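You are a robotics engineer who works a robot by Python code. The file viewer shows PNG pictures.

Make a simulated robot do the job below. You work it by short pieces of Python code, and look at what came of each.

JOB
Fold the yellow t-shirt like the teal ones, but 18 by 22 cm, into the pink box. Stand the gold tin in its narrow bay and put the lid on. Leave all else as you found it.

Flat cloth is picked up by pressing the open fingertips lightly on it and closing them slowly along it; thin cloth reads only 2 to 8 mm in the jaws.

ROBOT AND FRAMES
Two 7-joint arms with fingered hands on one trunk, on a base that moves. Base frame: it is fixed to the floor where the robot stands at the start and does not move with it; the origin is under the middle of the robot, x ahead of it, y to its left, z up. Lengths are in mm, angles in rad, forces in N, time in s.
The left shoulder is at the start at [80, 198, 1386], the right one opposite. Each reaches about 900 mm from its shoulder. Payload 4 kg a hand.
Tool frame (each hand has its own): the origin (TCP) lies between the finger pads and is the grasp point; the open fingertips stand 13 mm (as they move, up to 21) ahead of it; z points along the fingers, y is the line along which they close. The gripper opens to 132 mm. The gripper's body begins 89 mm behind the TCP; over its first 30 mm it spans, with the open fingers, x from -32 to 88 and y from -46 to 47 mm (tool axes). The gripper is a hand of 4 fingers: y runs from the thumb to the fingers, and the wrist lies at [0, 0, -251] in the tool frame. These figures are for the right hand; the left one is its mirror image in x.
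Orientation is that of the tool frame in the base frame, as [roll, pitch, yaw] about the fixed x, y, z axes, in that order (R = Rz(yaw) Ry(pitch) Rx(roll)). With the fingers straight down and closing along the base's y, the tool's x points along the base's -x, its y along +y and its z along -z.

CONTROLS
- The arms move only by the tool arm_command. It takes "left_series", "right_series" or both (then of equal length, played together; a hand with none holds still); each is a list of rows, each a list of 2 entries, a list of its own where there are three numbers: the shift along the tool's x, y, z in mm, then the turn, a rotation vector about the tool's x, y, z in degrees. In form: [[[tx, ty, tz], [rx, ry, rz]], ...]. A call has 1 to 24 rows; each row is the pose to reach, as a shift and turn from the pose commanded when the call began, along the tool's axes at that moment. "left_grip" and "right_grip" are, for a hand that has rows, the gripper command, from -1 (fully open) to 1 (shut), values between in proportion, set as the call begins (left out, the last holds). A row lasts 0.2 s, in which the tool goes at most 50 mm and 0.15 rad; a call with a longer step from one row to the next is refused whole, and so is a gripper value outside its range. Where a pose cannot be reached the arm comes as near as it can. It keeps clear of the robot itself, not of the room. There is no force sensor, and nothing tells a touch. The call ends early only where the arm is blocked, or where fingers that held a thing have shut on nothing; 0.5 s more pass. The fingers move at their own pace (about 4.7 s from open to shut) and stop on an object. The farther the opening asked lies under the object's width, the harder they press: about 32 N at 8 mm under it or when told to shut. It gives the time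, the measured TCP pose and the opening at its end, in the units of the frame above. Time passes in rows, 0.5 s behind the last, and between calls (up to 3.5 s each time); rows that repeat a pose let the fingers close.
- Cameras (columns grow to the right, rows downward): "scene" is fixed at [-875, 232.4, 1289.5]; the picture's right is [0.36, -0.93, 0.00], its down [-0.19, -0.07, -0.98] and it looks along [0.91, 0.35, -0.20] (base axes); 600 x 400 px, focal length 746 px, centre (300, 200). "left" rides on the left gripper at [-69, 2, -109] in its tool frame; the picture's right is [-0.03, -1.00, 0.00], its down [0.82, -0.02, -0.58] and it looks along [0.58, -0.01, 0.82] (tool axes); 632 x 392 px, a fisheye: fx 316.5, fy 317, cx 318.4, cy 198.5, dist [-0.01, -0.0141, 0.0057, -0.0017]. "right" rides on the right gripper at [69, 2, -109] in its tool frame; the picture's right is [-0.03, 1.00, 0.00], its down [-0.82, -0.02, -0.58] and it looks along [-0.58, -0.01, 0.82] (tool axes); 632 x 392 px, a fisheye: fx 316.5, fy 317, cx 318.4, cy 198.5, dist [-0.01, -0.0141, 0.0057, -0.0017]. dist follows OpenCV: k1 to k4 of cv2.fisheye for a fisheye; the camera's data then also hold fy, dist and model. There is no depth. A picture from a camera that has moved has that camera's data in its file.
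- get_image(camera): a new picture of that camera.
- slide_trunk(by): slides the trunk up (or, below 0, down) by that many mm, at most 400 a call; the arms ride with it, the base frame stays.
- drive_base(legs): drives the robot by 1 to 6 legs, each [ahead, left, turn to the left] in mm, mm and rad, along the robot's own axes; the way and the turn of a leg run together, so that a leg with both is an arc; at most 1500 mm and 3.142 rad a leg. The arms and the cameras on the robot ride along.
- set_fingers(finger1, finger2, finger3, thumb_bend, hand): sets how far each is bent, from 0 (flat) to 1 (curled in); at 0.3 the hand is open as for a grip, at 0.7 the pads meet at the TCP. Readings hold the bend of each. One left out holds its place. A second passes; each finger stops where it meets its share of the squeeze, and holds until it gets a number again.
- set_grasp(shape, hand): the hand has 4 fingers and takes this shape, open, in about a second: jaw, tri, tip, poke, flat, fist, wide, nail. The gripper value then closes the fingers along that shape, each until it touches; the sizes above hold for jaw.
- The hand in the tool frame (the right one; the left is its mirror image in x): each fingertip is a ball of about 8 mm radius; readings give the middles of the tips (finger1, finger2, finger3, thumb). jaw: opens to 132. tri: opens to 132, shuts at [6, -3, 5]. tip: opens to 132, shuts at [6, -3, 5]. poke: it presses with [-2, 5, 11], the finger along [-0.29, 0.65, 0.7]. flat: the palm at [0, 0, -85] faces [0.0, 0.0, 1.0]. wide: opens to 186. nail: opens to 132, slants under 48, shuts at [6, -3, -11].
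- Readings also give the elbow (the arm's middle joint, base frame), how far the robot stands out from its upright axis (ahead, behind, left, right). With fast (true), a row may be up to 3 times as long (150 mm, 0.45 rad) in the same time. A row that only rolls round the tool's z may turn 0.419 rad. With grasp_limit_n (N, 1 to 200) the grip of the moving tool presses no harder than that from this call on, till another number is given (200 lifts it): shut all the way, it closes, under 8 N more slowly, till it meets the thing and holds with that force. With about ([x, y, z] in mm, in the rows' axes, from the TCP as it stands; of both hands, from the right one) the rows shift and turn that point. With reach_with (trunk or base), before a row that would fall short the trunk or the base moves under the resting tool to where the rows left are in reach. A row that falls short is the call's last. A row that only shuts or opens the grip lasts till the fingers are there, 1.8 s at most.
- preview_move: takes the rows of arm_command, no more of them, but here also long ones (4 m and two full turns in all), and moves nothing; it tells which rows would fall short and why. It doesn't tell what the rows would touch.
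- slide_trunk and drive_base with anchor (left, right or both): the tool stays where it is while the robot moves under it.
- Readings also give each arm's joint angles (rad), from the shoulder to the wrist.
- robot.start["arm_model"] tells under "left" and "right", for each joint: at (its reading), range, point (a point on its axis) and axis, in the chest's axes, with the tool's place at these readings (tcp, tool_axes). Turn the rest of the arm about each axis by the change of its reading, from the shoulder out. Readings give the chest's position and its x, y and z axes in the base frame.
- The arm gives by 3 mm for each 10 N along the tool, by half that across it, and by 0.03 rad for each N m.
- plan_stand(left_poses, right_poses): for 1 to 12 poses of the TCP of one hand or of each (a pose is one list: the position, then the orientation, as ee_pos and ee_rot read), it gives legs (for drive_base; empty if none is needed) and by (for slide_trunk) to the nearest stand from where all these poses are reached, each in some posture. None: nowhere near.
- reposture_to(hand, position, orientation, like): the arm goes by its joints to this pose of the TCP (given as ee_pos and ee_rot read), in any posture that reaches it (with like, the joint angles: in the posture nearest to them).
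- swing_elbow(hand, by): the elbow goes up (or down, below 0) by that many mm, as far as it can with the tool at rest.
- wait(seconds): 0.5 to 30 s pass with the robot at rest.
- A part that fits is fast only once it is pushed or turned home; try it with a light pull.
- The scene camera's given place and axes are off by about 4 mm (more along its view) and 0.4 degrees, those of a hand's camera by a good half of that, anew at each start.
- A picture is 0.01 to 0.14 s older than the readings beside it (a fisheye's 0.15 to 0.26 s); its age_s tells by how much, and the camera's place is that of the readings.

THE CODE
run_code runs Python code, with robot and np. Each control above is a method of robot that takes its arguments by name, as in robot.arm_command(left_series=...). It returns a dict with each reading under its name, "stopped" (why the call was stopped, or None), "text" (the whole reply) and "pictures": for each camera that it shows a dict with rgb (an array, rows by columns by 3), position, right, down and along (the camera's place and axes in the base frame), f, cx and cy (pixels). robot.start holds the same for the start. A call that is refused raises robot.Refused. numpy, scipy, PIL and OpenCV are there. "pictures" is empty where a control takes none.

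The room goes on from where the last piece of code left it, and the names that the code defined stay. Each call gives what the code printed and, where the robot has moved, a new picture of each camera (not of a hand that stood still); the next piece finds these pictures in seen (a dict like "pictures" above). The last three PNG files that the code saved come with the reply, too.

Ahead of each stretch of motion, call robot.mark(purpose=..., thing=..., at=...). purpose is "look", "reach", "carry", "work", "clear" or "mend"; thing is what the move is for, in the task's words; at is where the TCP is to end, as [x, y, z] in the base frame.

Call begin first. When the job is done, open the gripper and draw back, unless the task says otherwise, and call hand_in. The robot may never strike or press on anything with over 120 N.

Request:
begin()

```text
The code runs in /workdir/runs/start0.
t: 0.0
left_ee_pos: [309.9, 404.2, 944.4]
left_ee_rot: [3.142, 0.0, 3.14]
left_grip_width: 131.9
left_shape: jaw
left_bend: [0.3, 0.3, 0.3, 0.3]
left_fingertips: [[-18.4, 74.2, 4.3], [17.6, 74.0, 5.1], [18.7, -74.3, 5.0], [-18.4, -74.5, 4.5]]
left_joint angles: [0.731, -0.677, 1.19, 1.407, 0.967, -2.478, 1.805]
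left_elbow: [86.0, 203.0, 1126.0]
right_ee_pos: [314.1, 51.7, 985.7]
right_ee_rot: [3.142, 0.0, -3.14]
right_grip_width: 131.9
right_shape: jaw
right_bend: [0.3, 0.3, 0.3, 0.3]
right_fingertips: [[18.0, 74.6, 5.2], [-18.3, 74.3, 4.9], [-18.0, -74.3, 5.2], [17.7, -74.1, 5.0]]
right_joint angles: [-0.817, -0.688, 1.51, 1.094, 2.178, 2.471, 1.422]
right_elbow: [108.0, -168.0, 1168.0]
trunk travel left (down, up): [-795.0, 45.0]
robot x, y, heading: [1.3, -2.3, 0.002]
stands out: [400.0, 280.0, 490.0, 360.0]
chest position: [1.2, 1.1, 1385.5]
chest axes: [[1.0, 0.0, -0.0009], [0.0, 1.0, -0.0008], [0.0009, 0.0008, 1.0]]
at 0 s; pictures: scene, right, left
```

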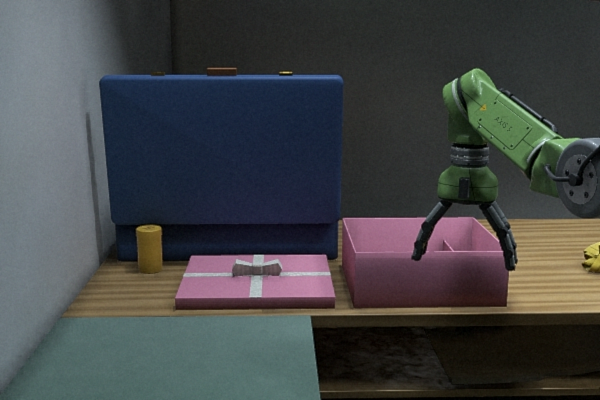

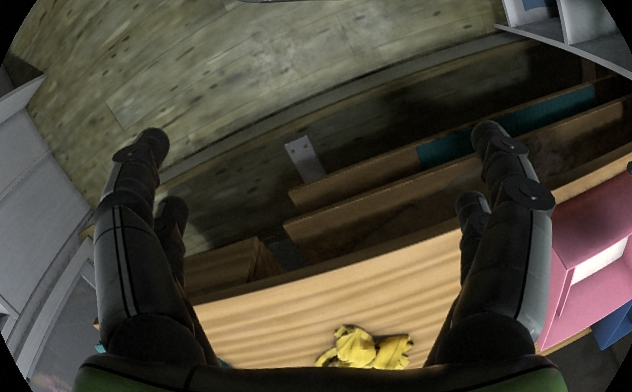

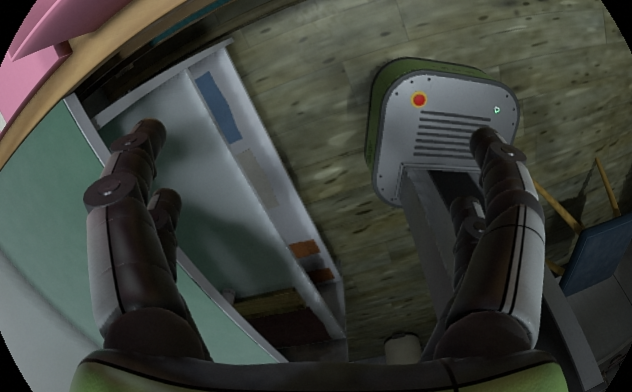

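```python
import numpy as np, cv2, json
from PIL import Image
S=robot.start
print(S.keys())
for k,p in S['pictures'].items():
    print(k,{a:(b if a!='rgb' else b.shape) for a,b in p.items()})
print(S['arm_model'])
print(S['text'])
for k,p in S['pictures'].items():
    Image.fromarray(p['rgb']).resize((p['rgb'].shape[1]*2,p['rgb'].shape[0]*2),Image.LANCZOS).save(f'{k}0.png')
print([m for m in dir(robot) if not m.startswith('_')])
```

```text
dict_keys(['stopped', 'text', 't', 'left_ee_pos', 'left_ee_rot', 'left_grip_width', 'left_shape', 'left_bend', 'left_fingertips', 'left_joint angles', 'left_elbow', 'right_ee_pos', 'right_ee_rot', 'right_grip_width', 'right_shape', 'right_bend', 'right_fingertips', 'right_joint angles', 'right_elbow', 'trunk travel left (down, up)', 'robot x, y, heading', 'stands out', 'chest position', 'chest axes', 'pictures', 'arm_model'])
scene {'position': array([-875. ,  232.4, 1289.5]), 'right': array([ 0.361 , -0.9326,  0.    ]), 'down': array([-0.1909, -0.0739, -0.9788]), 'along': array([ 0.9128,  0.3533, -0.2047]), 'f': 746.4, 'cx': 300.0, 'cy': 200.0, 'age_s': 0.078, 'rgb': (400, 600, 3)}
right {'position': array([ 244. ,   53.6, 1093.7]), 'right': array([2.550e-02, 9.997e-01, 2.000e-04]), 'down': array([ 0.8159, -0.0209,  0.5778]), 'along': array([ 0.5776, -0.0146, -0.8162]), 'f': 316.5, 'cx': 318.4, 'cy': 198.5, 'fy': 317.0, 'dist': array([-0.01  , -0.0141,  0.0057, -0.0017]), 'model': 'fisheye', 'age_s': 0.23, 'rgb': (392, 632, 3)}
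left {'position': array([ 378.8,  406.1, 1052.9]), 'right': array([ 2.180e-02, -9.998e-01,  1.000e-04]), 'down': array([-0.8155, -0.0178,  0.5784]), 'along': array([-0.5782, -0.0127, -0.8158]), 'f': 316.5, 'cx': 318.4, 'cy': 198.5, 'fy': 317.0, 'dist': array([-0.01  , -0.0141,  0.0057, -0.0017]), 'model': 'fisheye', 'age_s': 0.228, 'rgb': (392, 632, 3)}
{'left': {'at': [0.73164, -0.67684, 1.19031, 1.40586, 0.96691, -2.47819, 1.80554], 'range': [[-1.8675, 1.8675], [-1.15192, 2.16421], [-0.45379, 1.65806], [0.03491, 2.56563], [-2.86234, 2.86234], [-2.86234, 2.86234], [-3.00197, 3.00197]], 'point': [[78.7, 196.4, 100.4], [78.8, 196.5, 0.4], [0.6, 126.3, -130.7], [85.5, 202.5, -259.1], [162.9, 272.0, -259.5], [308.0, 402.2, -188.4], [308.0, 402.3, -258.4]], 'axis': [[-0.0009, -0.0008, 1.0], [0.6681, -0.7441, 0.0], [0.6681, -0.7441, 0.0], [0.6681, -0.7441, 0.0], [-0.6991, -0.6276, -0.3427], [-0.2029, -0.8429, 0.4983], [-0.0011, -0.002, 1.0]], 'slides': [False, False, False, False, False, False, False], 'tcp': [308.2, 402.7, -439.8], 'tool_axes': [[-1.0, 0.0012, -0.0011], [0.0012, 1.0, 0.002], [0.0011, 0.002, -1.0]]}, 'right': {'at': [-0.81681, -0.68679, 1.50936, 1.0945, 2.17869, 2.47174, 1.42297], 'range': [[-1.8675, 1.8675], [-1.15192, 2.16421], [-0.45379, 1.65806], [0.03491, 2.56563], [-2.86234, 2.86234], [-2.86234, 2.86234], [-3.00197, 3.00197]], 'point': [[78.7, -198.7, 100.1], [78.8, -198.6, 0.1], [6.0, -276.1, -129.9], [107.1, -168.5, -217.6], [178.4, -92.6, -218.2], [311.9, 49.6, -147.6], [312.0, 49.8, -217.6]], 'axis': [[0.0009, 0.0008, -1.0], [0.729, -0.6845, 0.0001], [0.729, -0.6845, 0.0001], [0.729, -0.6845, 0.0001], [0.6436, 0.6855, 0.3404], [0.127, 0.8578, -0.4981], [0.0022, 0.0021, -1.0]], 'slides': [False, False, False, False, False, False, False], 'tcp': [312.4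, 50.1, -399.0], 'tool_axes': [[-1.0, -0.0019, -0.0022], [-0.0019, 1.0, 0.0021], [0.0022, 0.0021, -1.0]]}}
t: 0.0
left_ee_pos: [309.9, 404.2, 944.4]
left_ee_rot: [3.142, 0.0, 3.14]
left_grip_width: 131.9
left_shape: jaw
left_bend: [0.3, 0.3, 0.3, 0.3]
left_fingertips: [[-18.4, 74.2, 4.3], [17.6, 74.0, 5.1], [18.7, -74.3, 5.0], [-18.4, -74.5, 4.5]]
left_joint angles: [0.731, -0.677, 1.19, 1.407, 0.967, -2.478, 1.805]
left_elbow: [86.0, 203.0, 1126.0]
right_ee_pos: [314.1, 51.7, 985.7]
right_ee_rot: [3.142, 0.0, -3.14]
right_grip_width: 131.9
right_shape: jaw
right_bend: [0.3, 0.3, 0.3, 0.3]
right_fingertips: [[18.0, 74.6, 5.2], [-18.3, 74.3, 4.9], [-18.0, -74.3, 5.2], [17.7, -74.1, 5.0]]
right_joint angles: [-0.817, -0.688, 1.51, 1.094, 2.178, 2.471, 1.422]
right_elbow: [108.0, -168.0, 1168.0]
trunk travel left (down, up): [-795.0, 45.0]
robot x, y, heading: [1.3, -2.3, 0.002]
stands out: [400.0, 280.0, 490.0, 360.0]
chest position: [1.2, 1.1, 1385.5]
chest axes: [[1.0, 0.0, -0.0009], [0.0, 1.0, -0.0008], [0.0009, 0.0008, 1.0]]
['Refused', 'start']
at 0 s; pictures: scene0.png, right0.png, left0.png
```

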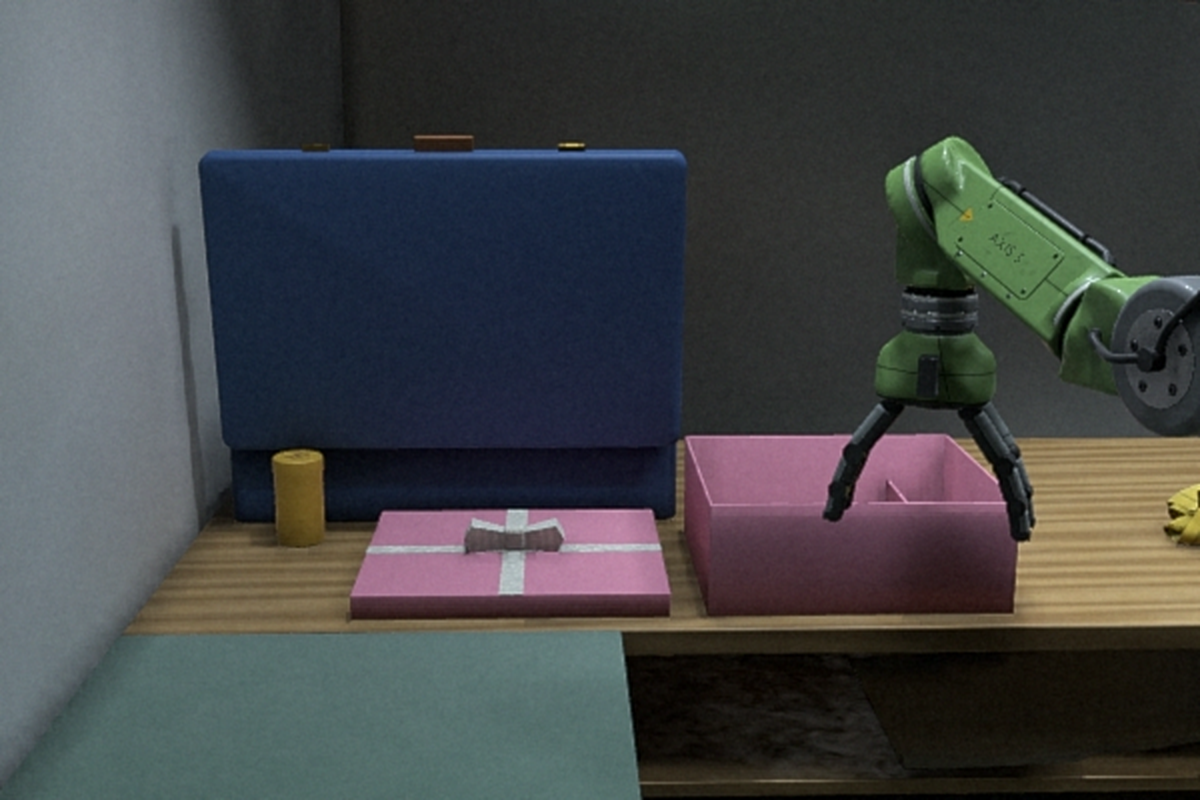

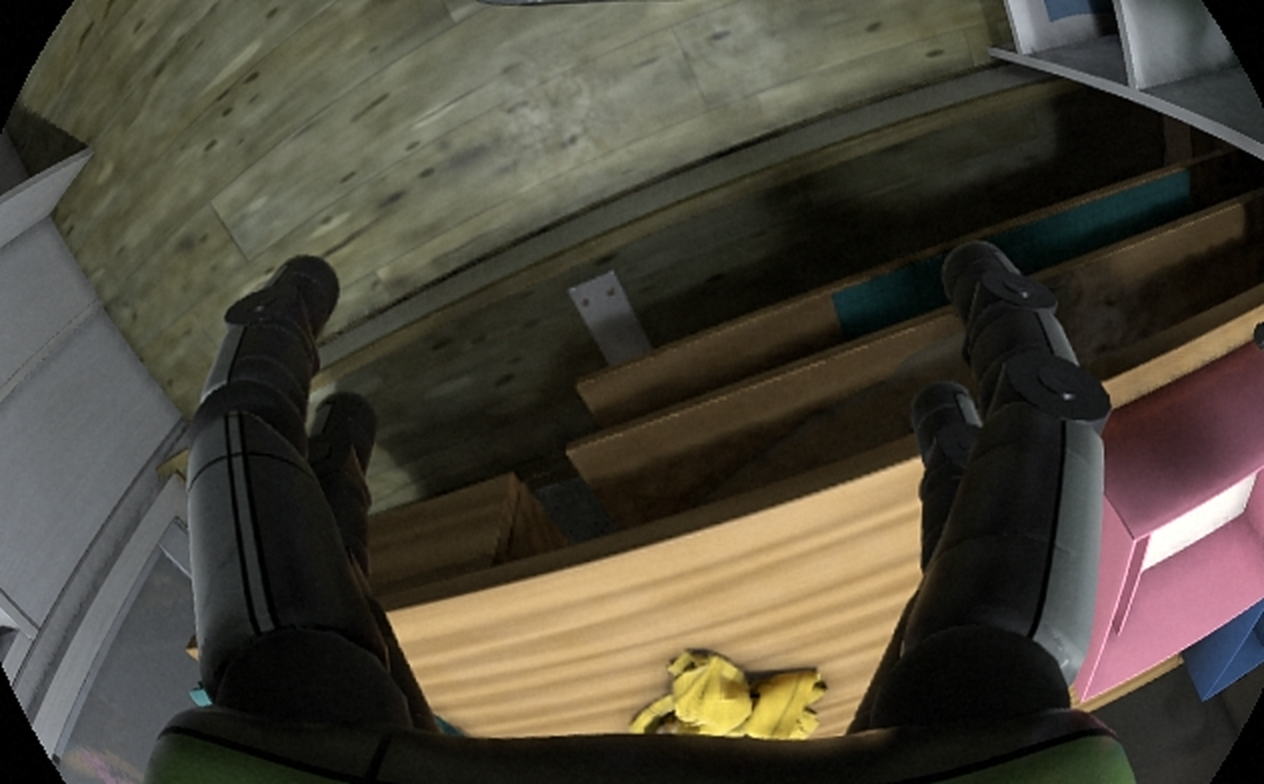

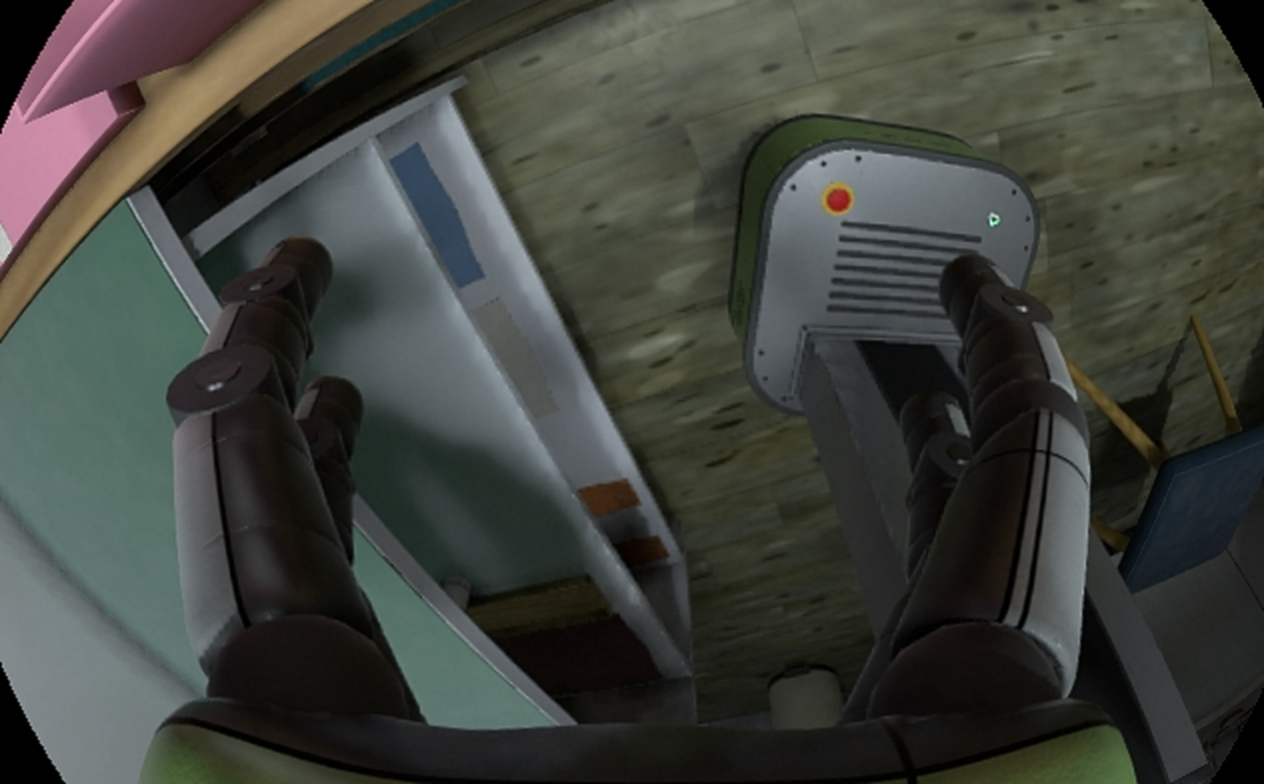

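```python
import numpy as np, cv2
from PIL import Image, ImageDraw
from scipy.spatial.transform import Rotation as Rot, Slerp
np.set_printoptions(precision=1,suppress=True,linewidth=160)
def axes(p):
    A=np.array([p['right'],p['down'],p['along']],float)
    U,_,Vt=np.linalg.svd(A); return U@Vt
def ray(p,u,v):
    A=axes(p)
    if p.get('model')=='fisheye':
        x=(u-p['cx'])/p['f']; y=(v-p['cy'])/p['fy']; td=np.hypot(x,y); k=p['dist']; t=td
        for _ in range(20):
            f=t*(1+k[0]*t**2+k[1]*t**4+k[2]*t**6+k[3]*t**8)-td
            df=1+3*k[0]*t**2+5*k[1]*t**4+7*k[2]*t**6+9*k[3]*t**8
            t-=f/df
        d=np.array([np.sin(t)*x/max(td,1e-9),np.sin(t)*y/max(td,1e-9),np.cos(t)])
    else:
        d=np.array([(u-p['cx'])/p['f'],(v-p['cy'])/p['f'],1.]); d/=np.linalg.norm(d)
    return np.array(p['position'],float),A.T@d
def proj(p,P):
    P=np.asarray(P,float); A=axes(p); c=(P-np.array(p['position'],float))@A.T
    if p.get('model')=='fisheye':
        r=np.hypot(c[...,0],c[...,1]); t=np.arctan2(r,c[...,2]); k=p['dist']
        td=t*(1+k[0]*t**2+k[1]*t**4+k[2]*t**6+k[3]*t**8); td=np.where(t>1.45,9,td)
        return np.stack([p['cx']+p['f']*td*c[...,0]/np.maximum(r,1e-9),p['cy']+p['fy']*td*c[...,1]/np.maximum(r,1e-9)],-1)
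    return np.stack([p['cx']+p['f']*c[...,0]/c[...,2],p['cy']+p['f']*c[...,1]/c[...,2]],-1)
def onz(p,u,v,z):
    o,d=ray(p,u,v); return o+d*(z-o[2])/d[2]
def tri(*obs):
    M=np.zeros((3,3));b=np.zeros(3);rs=[]
    for p,u,v in obs:
        o,d=ray(p,u,v); Q=np.eye(3)-np.outer(d,d); M+=Q; b+=Q@o; rs.append((o,Q))
    X=np.linalg.solve(M,b); return X,[round(float(np.linalg.norm(Q@(X-o))),1) for o,Q in rs]
def crop(p,x0,y0,x1,y1,s,name,gain=1.0,step=10):
    a=np.clip(255*(p['rgb']/255.)**(1/gain),0,255).astype(np.uint8)
    im=Image.fromarray(a).crop((x0,y0,x1,y1)).resize(((x1-x0)*s,(y1-y0)*s),Image.BICUBIC)
    d=ImageDraw.Draw(im)
    for x in range((x0//step+1)*step,x1,step):
        X=(x-x0+.5)*s; d.line([X,0,X,6],fill='red'); d.text((X+1,6),str(x),fill='red')
    for y in range((y0//step+1)*step,y1,step):
        Y=(y-y0+.5)*s; d.line([0,Y,6,Y],fill='red'); d.text((7,Y-5),str(y),fill='red')
    im.save(name)
sc0,r0,l0=[S['pictures'][k] for k in('scene','right','left')]
print(tri((sc0,508,251),(r0,568,270)))
print(tri((sc0,474,217),(r0,541,351)))
print(tri((sc0,355,252),(l0,12,60)))
print(tri((sc0,311,316),(l0,63,98)))
print(tri((sc0,354,306),(l0,71,54)))
crop(sc0,320,200,600,330,5,'a.png',1.3)
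crop(sc0,100,200,360,330,5,'b.png',1.3)
crop(r0,480,140,632,392,5,'c.png',1.3)
```

```text
(array([488.7, 351. , 914.3]), [5.2, 5.2])
(array([723.1, 447.4, 917.8]), [6.2, 6.2])
(array([382.2, 608.1, 913.8]), [6.4, 6.4])
(array([322.2, 671.4, 805.3]), [4.6, 4.6])
(array([366.7, 611.9, 825.9]), [6.3, 6.3])
at 0 s; pictures: a.png, b.png, c.png
```

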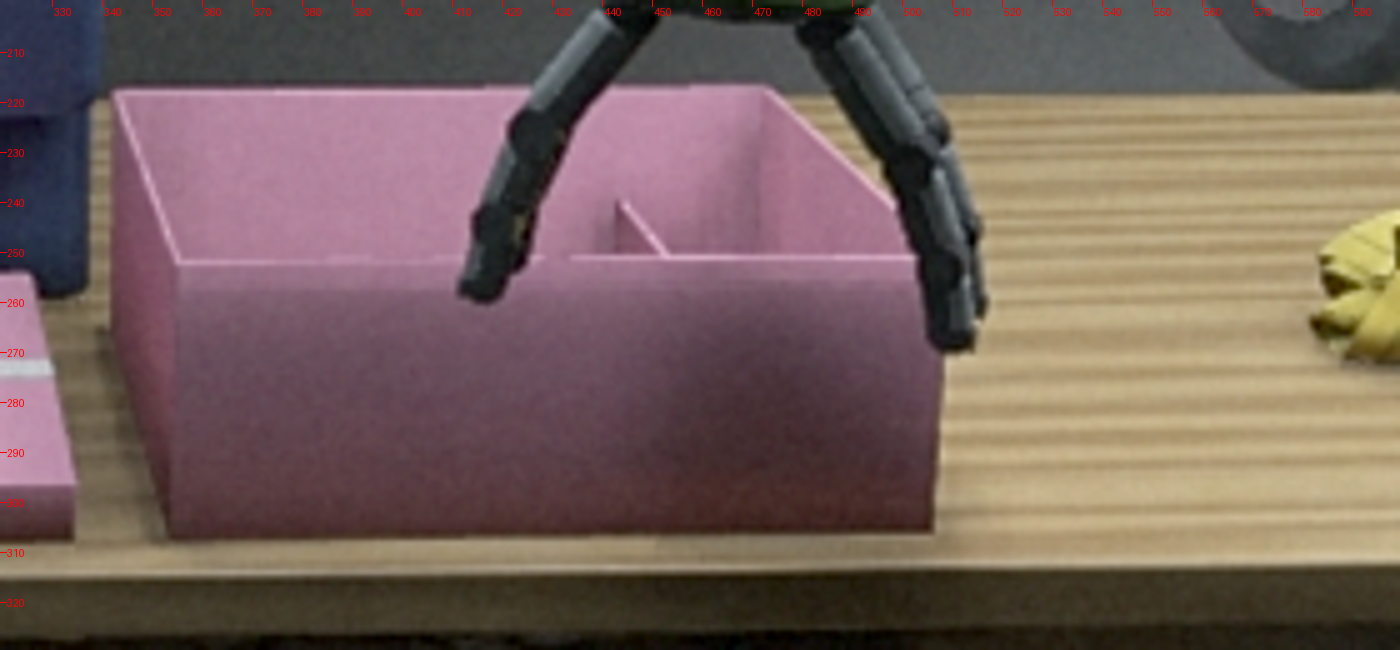

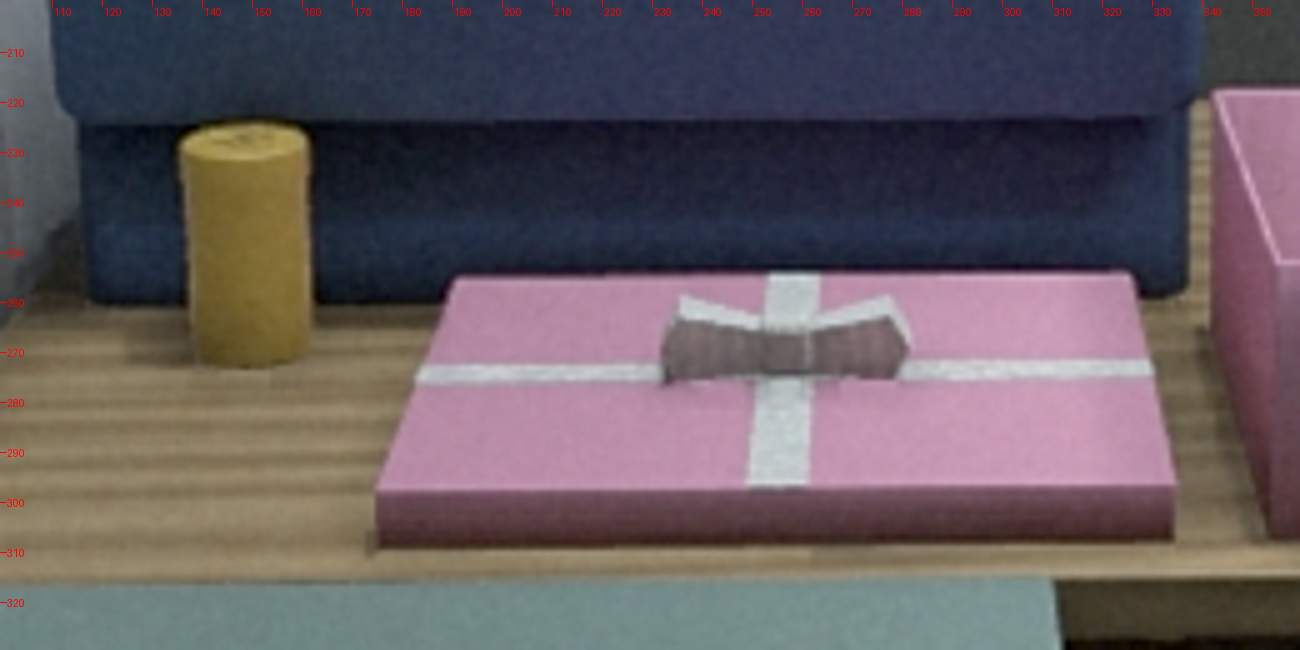

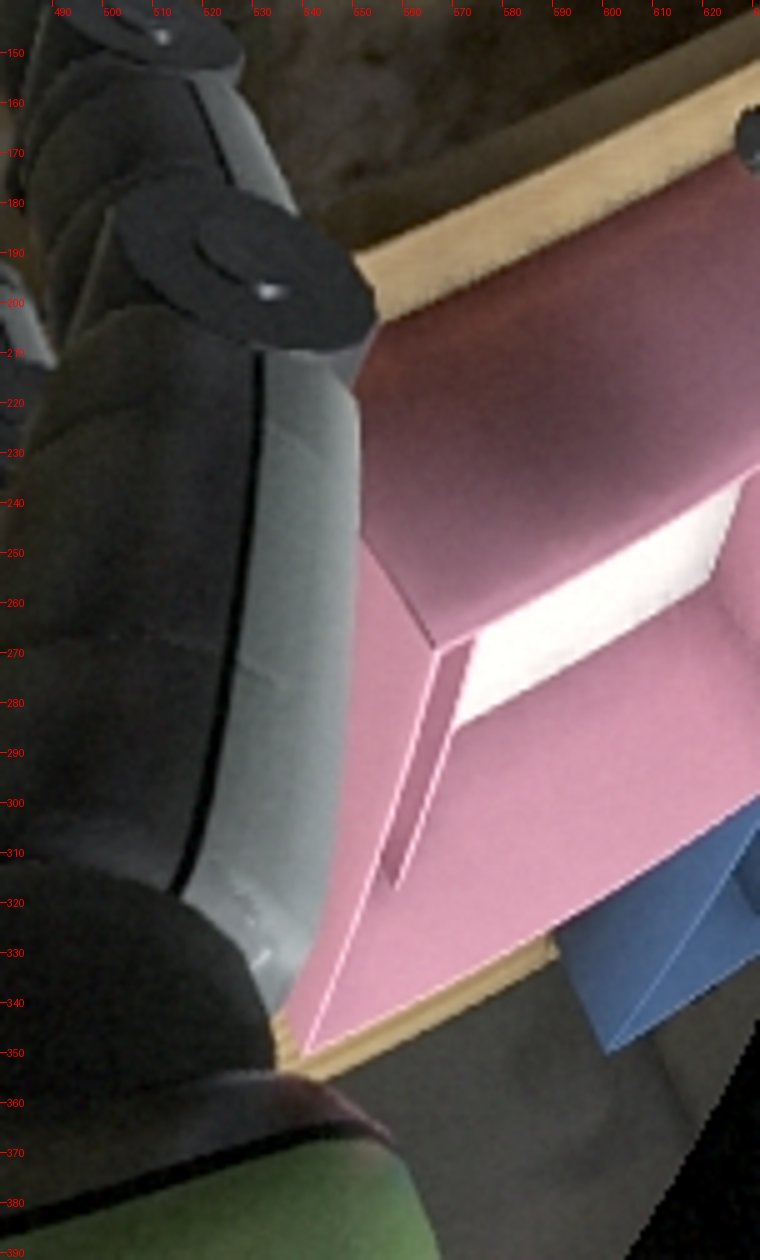

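```python
for z in (805,810,815):
    print(z,[onz(sc0,*uv,z) for uv in [(353.3,307),(506.2,305.7),(320,314.8),(599,312.5),(175,309),(334,308),(149.5,272.5),(599,218.5),(583,265)]])
print([onz(sc0,*uv,914) for uv in [(355.3,252),(508.5,250.8),(342.5,217.8),(472.8,217)]])
def topview(p,z,x0,x1,y0,y1,s=1.0,name=None,th=0.0,grid=50,gain=1.0,org=(0,0)):
    # picture up = +a (heading th), picture left = +b
    H=int((x1-x0)*s);W=int((y1-y0)*s)
    a=x1-(np.arange(H)+.5)/s; b=y1-(np.arange(W)+.5)/s
    A,B=np.meshgrid(a,b,indexing='ij')
    c,sn=np.cos(th),np.sin(th)
    P=np.stack([org[0]+A*c-B*sn,org[1]+A*sn+B*c,np.full_like(A,z)],-1)
    uv=proj(p,P).astype(np.float32)
    img=cv2.remap(np.ascontiguousarray(p['rgb']),uv[...,0],uv[...,1],cv2.INTER_CUBIC)
    raw=img.copy()
    if name:
        img=np.clip(255*(img/255.)**(1/gain),0,255).astype(np.uint8)
        im=Image.fromarray(img); d=ImageDraw.Draw(im,'RGBA')
        if grid:
            for x in range(int(np.ceil(x0/grid)*grid),int(x1),grid):
                Y=(x1-x)*s; d.line([0,Y,W,Y],fill=(0,255,255,60)); d.text((2,Y-10),str(x),fill=(255,0,0,255))
            for y in range(int(np.ceil(y0/grid)*grid),int(y1),grid):
                X=(y1-y)*s; d.line([X,0,X,H],fill=(0,255,255,60)); d.text((X+2,2),str(y),fill=(255,0,0,255))
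        im.save(name)
    return raw
TH=np.radians(21.5)
topview(r0,810,100,1400,-1200,800,.7,'a.png',TH,100)
topview(r0,0,-600,1400,-1400,1200,.5,'b.png',TH,100,1.4)
topview(l0,0,-1400,900,-1200,1200,.5,'c.png',TH,100,1.4)
```

```text
805 [array([404.6, 620.2, 805. ]), array([515.8, 352.7, 805. ]), array([343.1, 664.7, 805. ]), array([539.9, 189.2, 805. ]), array([274. , 927.4, 805. ]), array([386.3, 652.3, 805. ]), array([ 452.7, 1095.7,  805. ]), array([1352.5,  185.7,  805. ]), array([851.3, 221.2, 805. ])]
810 [array([391.4, 616.2, 810. ]), array([501.4, 351.4, 810. ]), array([330.5, 660.2, 810. ]), array([525.3, 189.7, 810. ]), array([262.2, 920.3, 810. ]), array([373.3, 648. , 810. ]), array([ 439. , 1086.8,  810. ]), array([1329.5,  186.2,  810. ]), array([833.4, 221.3, 810. ])]
815 [array([378.2, 612.2, 815. ]), array([487.1, 350.2, 815. ]), array([317.9, 655.8, 815. ]), array([510.7, 190.1, 815. ]), array([250.3, 913.1, 815. ]), array([360.3, 643.6, 815. ]), array([ 425.3, 1077.9,  815. ]), array([1306.6,  186.6,  815. ]), array([815.6, 221.4, 815. ])]
[array([399.5, 616.4, 914. ]), array([509.9, 353.9, 914. ]), array([654.4, 723.8, 914. ]), array([766. , 456.9, 914. ])]
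at 0 s; pictures: a.png, b.png, c.png
```

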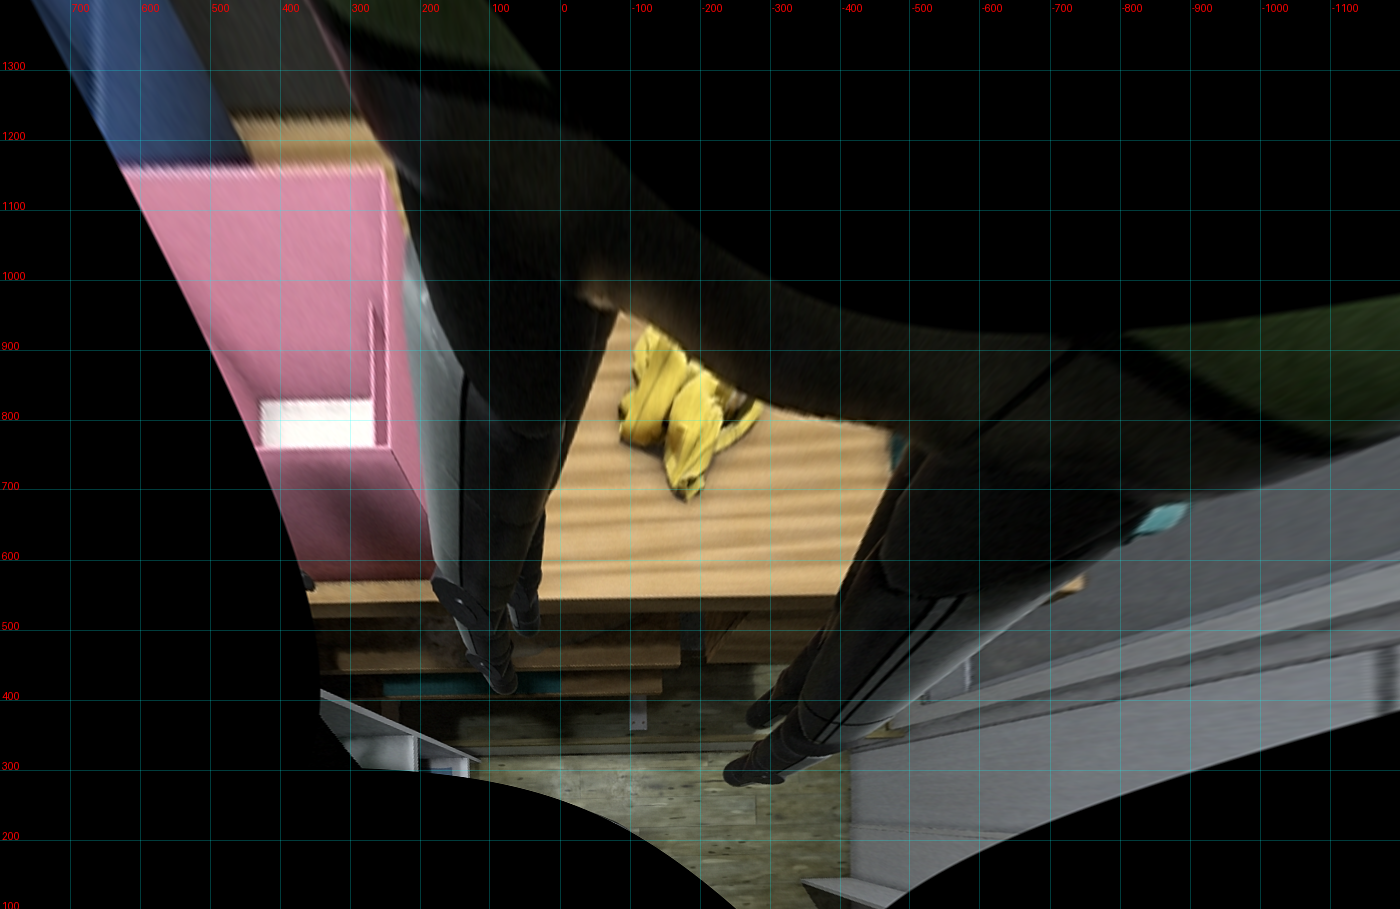

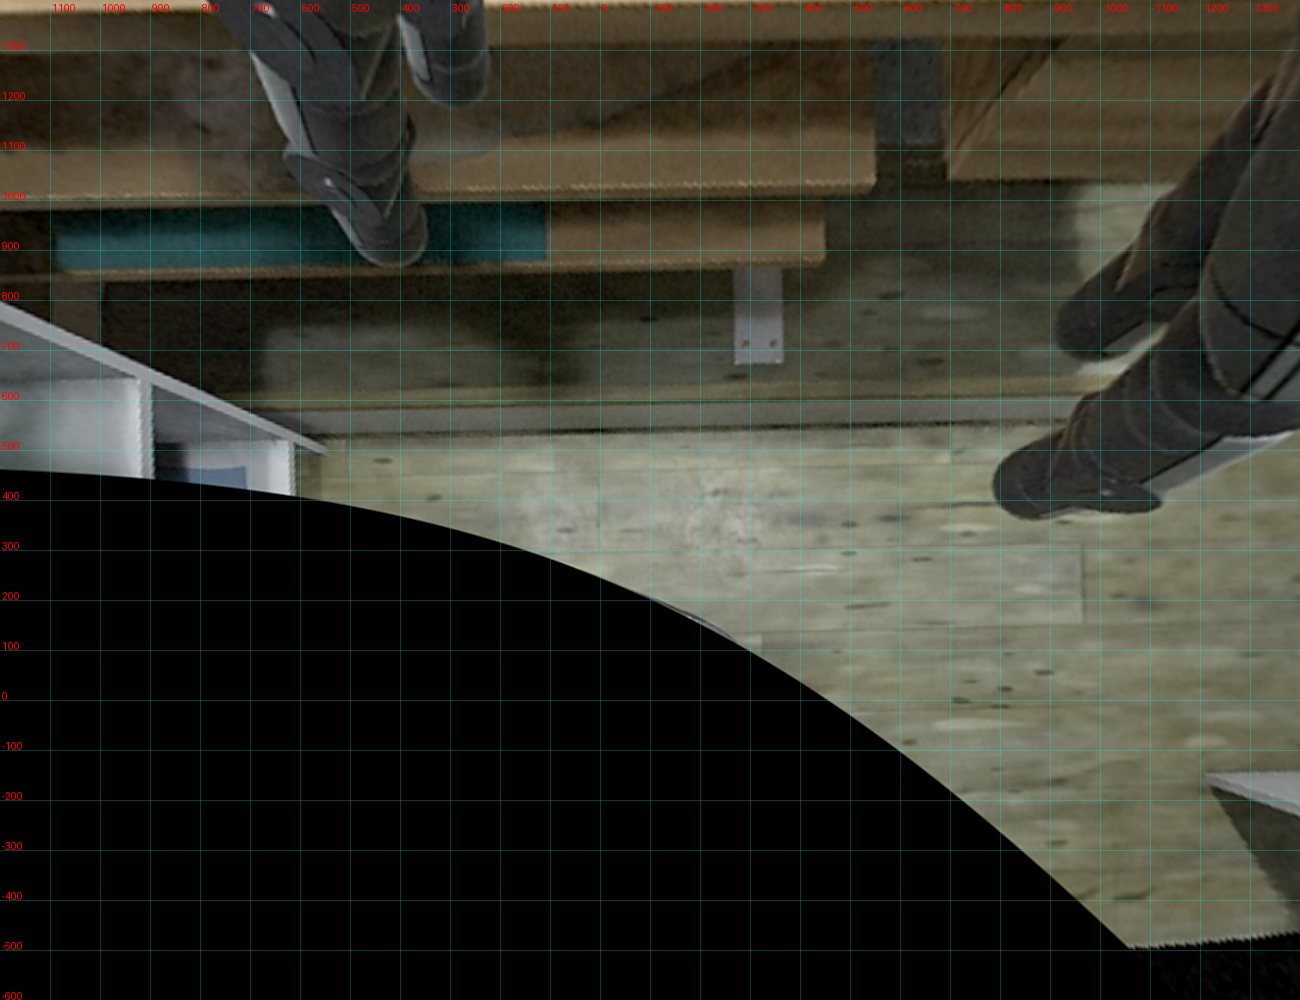

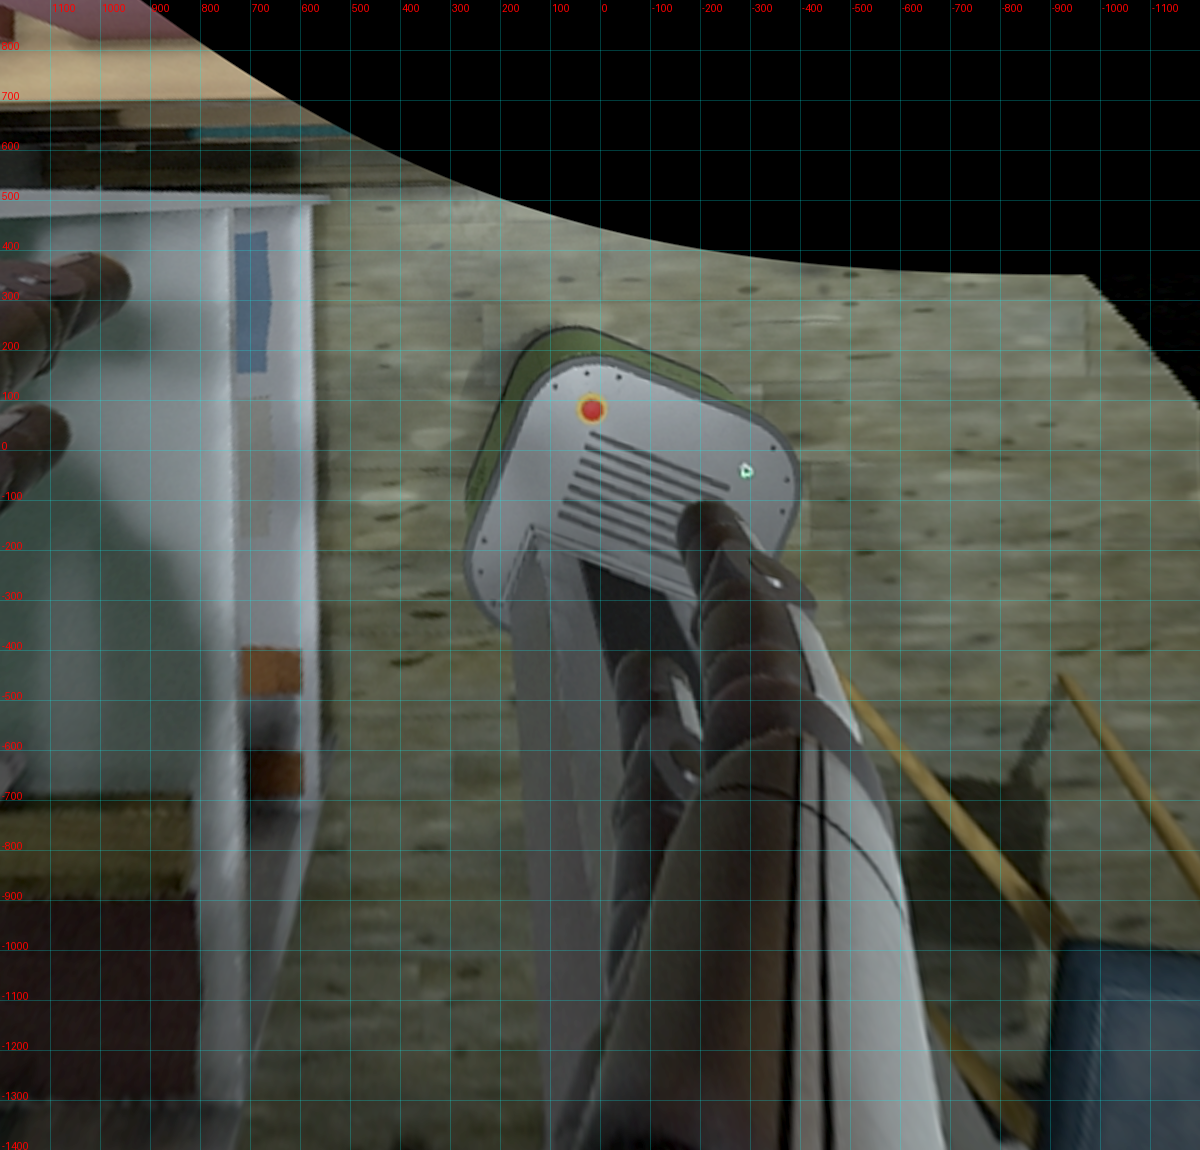

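```python
from scipy.optimize import least_squares
TH=np.radians(22.0); ZD=812.
RD=Rot.from_euler('z',TH).as_matrix()
def W(a,b=None,z=None):
    v=np.array([a,b,z],float) if b is not None else np.array(a,float)
    return v@RD.T
def D(P): return np.asarray(P,float)@RD
AM=S['arm_model']
def fk(h,q,allpts=False):
    m=AM[h]; R=np.eye(3); t=np.zeros(3); pts=[]
    for i in range(7):
        ax=np.array(m['axis'][i]); ax=ax/np.linalg.norm(ax); p=np.array(m['point'][i])
        pts.append(R@p+t)
        Ri=Rot.from_rotvec(ax*(q[i]-m['at'][i])).as_matrix()
        t=R@(p-Ri@p)+t; R=R@Ri
    P=R@np.array(m['tcp'])+t; RR=R@np.array(m['tool_axes']).T
    return (P,RR,np.array(pts)) if allpts else (P,RR)
def ik(h,P,R,q0,w=1.0):
    rg=np.array(AM[h]['range']); q0=np.clip(q0,rg[:,0]+1e-3,rg[:,1]-1e-3)
    def f(q):
        p,r=fk(h,q); return np.r_[p-P,300*Rot.from_matrix(r@R.T).as_rotvec(),w*(q-q0)]
    s=least_squares(f,q0,bounds=(rg[:,0],rg[:,1])); return s.x,np.linalg.norm(s.fun[:6])
def Rz(d): return Rot.from_euler('z',d,degrees=True).as_matrix()
def Ry(d): return Rot.from_euler('y',d,degrees=True).as_matrix()
def Rx(d): return Rot.from_euler('x',d,degrees=True).as_matrix()
R0={'right':np.diag([-1.,1,-1]),'left':np.diag([1.,-1,-1])}   # fingers down, camera on the robot's side
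def ori(h,yaw=0,pitch=0,roll=0):
    # desk frame; pitch>0: fingers lean forward (in the yawed frame); roll>0: fingers lean to the left
    return Rz(yaw)@Ry(-pitch)@Rx(roll)@R0[h]
last=S; cmd={}
def meas(h,r=None):
    r=r or last
    return D(r[h+'_ee_pos']), RD.T@Rot.from_euler('xyz',r[h+'_ee_rot']).as_matrix()
def sync(h=None):
    for k in ([h] if h else ('left','right')): cmd[k]=meas(k)
sync()
def status(r=None):
    r=r or last
    for h in('left','right'):
        p,R=meas(h,r); e=Rot.from_matrix(R@R0[h].T).as_euler('ZYX',degrees=True)
        print(h,p,'ypr',e*[1,-1,1],'w',r[h+'_grip_width'],r[h+'_shape'],'q',list(np.round(r[h+'_joint angles'],2).astype(float).tolist()),'elb',D(r[h+'_elbow']),'cmd err',p-cmd[h][0])
    b=r['robot x, y, heading']; print('base',D([b[0],b[1],0])[:2],round(np.degrees(b[2]-TH),1),'chest z',r['chest position'][2],'t',r['t'],'stopped',r['stopped'])
status()
# reach test in chest frame
for h,sg in(('right',-1),):
    q=np.array(S[h+'_joint angles'])
    for cz in (1385,1300,1200):
        print('chest',cz)
        for x in (300,400,500,600,650,700):
            row=[]
            for y in (150,0,-200,-400):
                qq,e=ik(h,np.array([x,y,830-cz]),ori(h),q); row.append(round(e))
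            print(x,row)
```

```text
left [438.8 258.7 944.4] ypr [157.9  -0.    0. ] w 131.9 jaw q [0.73, -0.68, 1.19, 1.41, 0.97, -2.48, 1.8] elb [ 155.8  156.  1126. ] cmd err [0. 0. 0.]
right [310.6 -69.7 985.7] ypr [-21.9  -0.   -0. ] w 131.9 jaw q [-0.82, -0.69, 1.51, 1.09, 2.18, 2.47, 1.42] elb [  37.2 -196.2 1168. ] cmd err [0. 0. 0.]
base [ 0.3 -2.6] -21.9 chest z 1385.5 t 0.0 stopped None
chest 1385
300 [0, 0, 0, 0]
400 [0, 0, 0, 0]
500 [0, 0, 0, 0]
600 [40, 0, 0, 0]
650 [71, 24, 0, 25]
700 [103, 58, 36, 59]
chest 1300
300 [0, 0, 0, 0]
400 [0, 0, 0, 0]
500 [0, 0, 0, 0]
600 [14, 0, 0, 0]
650 [45, 0, 0, 0]
700 [78, 32, 9, 33]
chest 1200
300 [0, 0, 0, 0]
400 [0, 0, 0, 0]
500 [0, 0, 0, 0]
600 [0, 0, 0, 0]
650 [25, 0, 0, 0]
700 [58, 12, 0, 13]
at 0 s; pictures: none, as the robot has not moved
```

```python
def interp(A,B,t):
    rv=Rot.from_matrix(B[1]@A[1].T).as_rotvec()
    return (A[0]+(B[0]-A[0])*t, Rot.from_rotvec(rv*t).as_matrix()@A[1])
def plan(wps,step=45,rstep=0.14):
    # wps: list of dict(left=(p,R),right=(p,R),step=,n=) -> per-hand pose lists
    hs=[h for h in('left','right') if any(h in w for w in wps)]
    cur={h:cmd[h] for h in hs}; out={h:[] for h in hs}
    for w in wps:
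        tg={h:((np.array(w[h][0],float),cur[h][1] if w[h][1] is None else w[h][1]) if h in w else cur[h]) for h in hs}
        n=w.get('n',1)
        for h in hs:
            n=max(n,int(np.ceil(np.linalg.norm(tg[h][0]-cur[h][0])/w.get('step',step)-1e-6)),int(np.ceil(Rot.from_matrix(tg[h][1]@cur[h][1].T).magnitude()/w.get('rstep',rstep)-1e-6)))
        for h in hs: out[h]+=[interp(cur[h],tg[h],(i+1)/n) for i in range(n)]
        cur=tg
    return out
def rows(h,poses,ref=None):
    p0,Rr=ref or cmd[h]
    return [[(Rr.T@(p-p0)).round(2).tolist(),Rot.from_matrix(Rr.T@R).as_rotvec(degrees=True).round(3).tolist()] for p,R in poses]
def play(out,lg=None,rg=None,quiet=False,**kw):
    global last
    n=len(next(iter(out.values()))); k=int(np.ceil(n/24)); sz=int(np.ceil(n/k))
    for i in range(0,n,sz):
        a=dict(kw)
        for h in out: a[h+'_series']=rows(h,out[h][i:i+sz])
        if i==0:
            if lg is not None: a['left_grip']=lg
            if rg is not None: a['right_grip']=rg
        last=robot.arm_command(**a)
        for h in out: cmd[h]=out[h][i:i+sz][-1]
        if last['stopped']:
            print('STOPPED',last['stopped'],last['text'][:600]); 
            for h in out: sync(h)
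            status(); raise RuntimeError('stopped')
    if not quiet: status()
    return last
def go(wps,step=45,rstep=.14,**kw): return play(plan(wps,step,rstep),**kw)
def prev(wps,step=150,rstep=.4):
    out=plan(wps,step,rstep)
    r=robot.preview_move(**{h+'_series':rows(h,out[h][:24]) for h in out}); print(r['text'][:900]); return r
def grip(w): return float(np.clip(1-2*w/132.,-1,1))
def mark(purpose,thing,at): robot.mark(purpose=purpose,thing=thing,at=[round(float(x),1) for x in W(at)])
def pic(c):
    r=robot.get_image(camera=c); return r['pictures'][c]
def tv(p,name,a0=500,a1=1250,b0=-800,b1=300,s=1.2,z=None,grid=50,gain=1.0): return topview(p,ZD if z is None else z,a0,a1,b0,b1,s,name,TH,grid,gain)
def dz(p,u,v,z=None): return D(onz(p,u,v,ZD if z is None else z))
def dtri(*o):
    X,e=tri(*o); return D(X),e
pl=D([380,150,1130]); pr=D([380,-150,1130])
w=[dict(left=((cmd['left'][0]+pl)/2+[0,0,20],ori('left',68,-8)),right=((cmd['right'][0]+pr)/2,ori('right',-22,-8))),
   dict(left=(pl,ori('left',-22,-15)),right=(pr,ori('right',-22,-15)))]
r=prev(w)
```

```text
left hand would fall short: row 2, 3, 4, 5, 6, 7, 8 (row 2: the arm would meet the robot's body; short by 19.0 mm and 0.175 rad; no clear posture reaches the last pose from here; it does with the base -212.0 mm ahead and -212.0 to the left; with reach_with the robot looks for a place from which the rows are in reach)
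right hand would fall short: row 3, 4, 5, 6, 7, 8 (row 3: joint 3, 6 at its end (1 is at the shoulder); short by 17.0 mm and 0.035 rad; no clear posture reaches the last pose from here; it does with the base -212.0 mm ahead and 212.0 to the left; with reach_with the robot looks for a place from which the rows are in reach)
left fingertips at the last pose, as now bent (base frame): [[361.0, 75.0, 1130.0], [395.0, 75.0, 1121.0], [395.0, 223.0, 1121.0], [361.0, 223.0, 1130.0]]
right fingertips at the last pose, as now bent (base frame): [[360.0, -77.0, 1130.0], [395.0, -77.0,
at 0 s; pictures: scene
```

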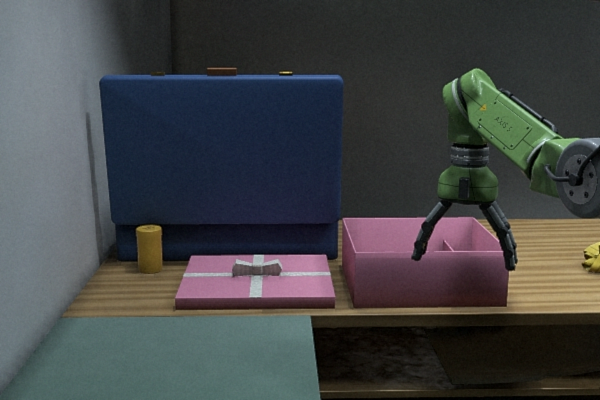

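```python
h='right'; q=np.array(S[h+'_joint angles'])
for pitch in (-15,0,20,45):
    print('pitch',pitch,'cols x=300..800')
    for dzc in (-100,-200,-300,-400,-500,-570):
        row=[]
        for x in (300,400,500,600,700,800):
            qq,e=ik(h,np.array([x,-180,dzc]),ori(h,0,pitch),q); row.append(round(e))
        print(dzc,row)
```

```text
pitch -15 cols x=300..800
-100 [228, 225, 133, 22, 43, 120]
-200 [157, 153, 71, 31, 32, 109]
-300 [81, 76, 5, 0, 32, 109]
-400 [7, 0, 0, 0, 44, 119]
-500 [0, 0, 0, 0, 67, 140]
-570 [0, 0, 0, 19, 89, 160]
pitch 0 cols x=300..800
-100 [175, 169, 92, 36, 0, 69]
-200 [108, 100, 53, 0, 0, 59]
-300 [40, 28, 0, 0, 0, 59]
-400 [0, 0, 0, 0, 0, 70]
-500 [0, 0, 0, 0, 18, 93]
-570 [0, 0, 0, 0, 42, 115]
pitch 20 cols x=300..800
-100 [105, 93, 65, 0, 0, 2]
-200 [43, 24, 4, 0, 0, 0]
-300 [0, 0, 0, 0, 0, 0]
-400 [0, 0, 0, 0, 0, 8]
-500 [0, 0, 0, 0, 0, 35]
-570 [0, 0, 0, 0, 0, 63]
pitch 45 cols x=300..800
-100 [14, 0, 0, 0, 0, 0]
-200 [29, 0, 0, 0, 0, 0]
-300 [30, 0, 0, 0, 0, 0]
-400 [0, 0, 0, 0, 0, 0]
-500 [0, 0, 0, 0, 0, 7]
-570 [0, 0, 0, 1, 5, 24]
at 0 s; pictures: none, as the robot has not moved
```

```python
pl=D([440,190,1045]); pr=D([440,-150,1045])
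w=[dict(left=((cmd['left'][0]+pl)/2+[0,0,15],ori('left',68,0)),right=((cmd['right'][0]+pr)/2,ori('right',-22,0))),
   dict(left=(pl,ori('left',-22,0)),right=(pr,ori('right',-22,0)))]
r=prev(w)
```

```text
left hand would fall short: row 6, 7, 8 (row 6: the arm would meet the robot's body; short by 22.0 mm and 0.279 rad; another posture of the arm reaches the last pose; with reach_with the robot looks for a place from which the rows are in reach)
left fingertips at the last pose, as now bent (base frame): [[421.0, 115.0, 1040.0], [457.0, 115.0, 1040.0], [457.0, 263.0, 1041.0], [421.0, 263.0, 1040.0]]
right fingertips at the last pose, as now bent (base frame): [[421.0, -77.0, 1040.0], [457.0, -77.0, 1040.0], [457.0, -225.0, 1040.0], [421.0, -225.0, 1040.0]]
at 0 s; pictures: scene
```

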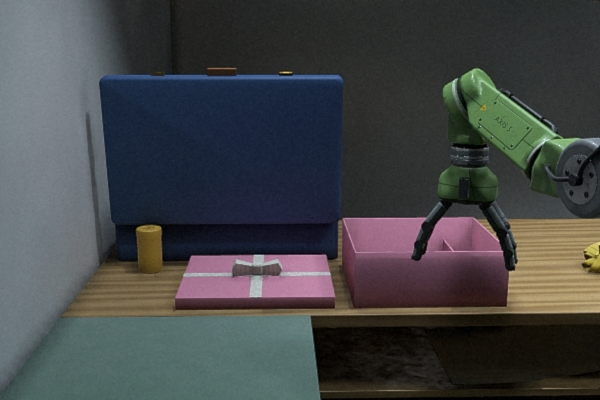

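```python
def prev(wps,step=150,rstep=.4,show=True):
    out=plan(wps,step,rstep)
    r=robot.preview_move(**{h+'_series':rows(h,out[h][:24]) for h in out})
    t=' | '.join(l for l in r['text'].split('\n') if 'fingertips at' not in l and (('short' in l) or ('reach' in l)))
    if show: print(len(next(iter(out.values()))),'rows:',t[:500])
    return r
for P in ([440,190,1045],[440,190,1000],[480,230,1045],[500,250,1030],[440,300,1030],[520,200,1045]):
    for yaw in (-22,10):
        pl=D(P); print(P,yaw,end=' ')
        w=[dict(left=((cmd['left'][0]+pl)/2+[0,0,15],ori('left',75,0))),dict(left=(pl,ori('left',yaw,0)))]
        r=prev(w)
print(r['text'])
print(ik('left',np.array([440,190,1045-1385]),ori('left'),np.array([0.73,-0.68,1.19,1.41,.97,-2.48,-1]))[0].round(2).tolist())
```

```text
[440, 190, 1045] -22 9 rows: left hand would fall short: row 6, 7, 8, 9 (row 6: the arm would meet the robot's body; short by 8.0 mm and 0.105 rad; another posture of the arm reaches the last pose; with reach_with the robot looks for a place from which the rows are in reach)
[440, 190, 1045] 10 7 rows: left hand would fall short: row 6, 7 (row 6: the arm would meet the robot's body; short by 42.0 mm and 0.349 rad; another posture of the arm reaches the last pose; with reach_with the robot looks for a place from which the rows are in reach)
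[440, 190, 1000] -22 9 rows: every row is in reach
[440, 190, 1000] 10 7 rows: every row is in reach
[480, 230, 1045] -22 9 rows: every row is in reach
[480, 230, 1045] 10 7 rows: every row is in reach
[500, 250, 1030] -22 9 rows: every row is in reach
[500, 250, 1030] 10 7 rows: every row is in reach
[440, 300, 1030] -22 9 rows: every row is in reach
[440, 300, 1030] 10 7 rows: every row is in reach
[520, 200, 1045] -22 9 rows: every row is in reach
[520, 200, 1045] 10 7 rows: every row is in reach
every row is in reach
left fingertips at the last pose, as now bent (base frame): [[543.0, 127.0, 1040.0], [574.0, 146.0, 1040.0], [495.0, 271.0, 1041.0], [465.0, 252.0, 1040.0]]
[-0.02, -0.59, 1.66, 0.95, 1.17, -2.72, -0.39]
at 0 s; pictures: scene
```

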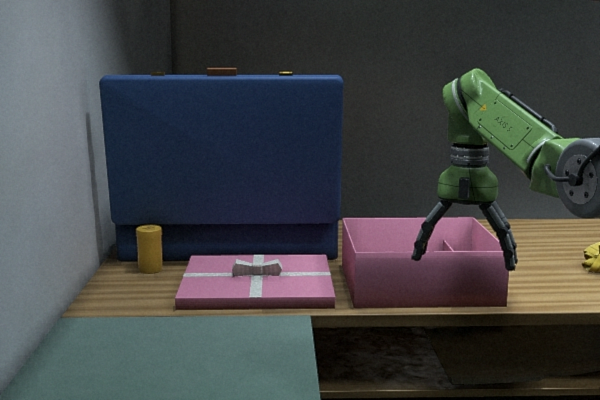

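```python
pl=D([480,230,1045]); pr=D([450,-170,1045])
w=[dict(left=((cmd['left'][0]+pl)/2+[0,0,15],ori('left',68,0)),right=((cmd['right'][0]+pr)/2,ori('right',-22,0))),
   dict(left=(pl,ori('left',-22,0)),right=(pr,ori('right',-22,0)))]
mark('reach','yellow t-shirt',[690,-330,1045])
go(w,rstep=.145)
def drive_to(a,b,hd=0.0,**kw):
    global last
    x,y,t=last['robot x, y, heading']; T=W(a,b,0); dth=(TH+np.radians(hd))-t
    d=Rot.from_euler('z',-t).apply(T-[x,y,0])[:2]
    if abs(dth)>1e-3:   # constant twist: invert the arc
        V=np.array([[np.sin(dth),-(1-np.cos(dth))],[1-np.cos(dth),np.sin(dth)]])/dth
        d=np.linalg.solve(V,d)
    last=robot.drive_base(legs=[[float(d[0]),float(d[1]),float(dth)]],**kw); sync(); status()
drive_to(235,-160)
```

```text
left [ 530.1   32.8 1045.1] ypr [-22.    0.1   0. ] w 131.9 jaw q [0.08, -0.32, 1.43, 0.96, 1.31, -2.88, -0.34] elb [ 255.2  119.1 1184. ] cmd err [-1.1 -0.6  0.1]
right [ 353.4 -326.6 1044.6] ypr [-21.9  -0.   -0. ] w 131.9 jaw q [-0.07, -0.54, 1.61, 0.95, 1.96, 2.74, 0.46] elb [  75.5 -237.6 1194. ] cmd err [-0.1 -0.4 -0.4]
base [ 0.3 -2.6] -21.9 chest z 1386.3 t 5.8 stopped None
left [ 711.8   76.8 1044.8] ypr [ 0.6 -0.   0. ] w 131.9 jaw q [0.08, -0.33, 1.43, 0.96, 1.31, -2.88, -0.33] elb [ 423.9   50.9 1184. ] cmd err [0. 0. 0.]
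right [ 686.8 -323.  1044.3] ypr [ 0.7 -0.  -0. ] w 131.9 jaw q [-0.07, -0.54, 1.61, 0.95, 1.96, 2.74, 0.46] elb [ 394.7 -347.1 1194. ] cmd err [0. 0. 0.]
base [ 237.1 -153.6] 0.5 chest z 1386.3 t 8.6 stopped None
at 9 s; pictures: scene, right, left
```

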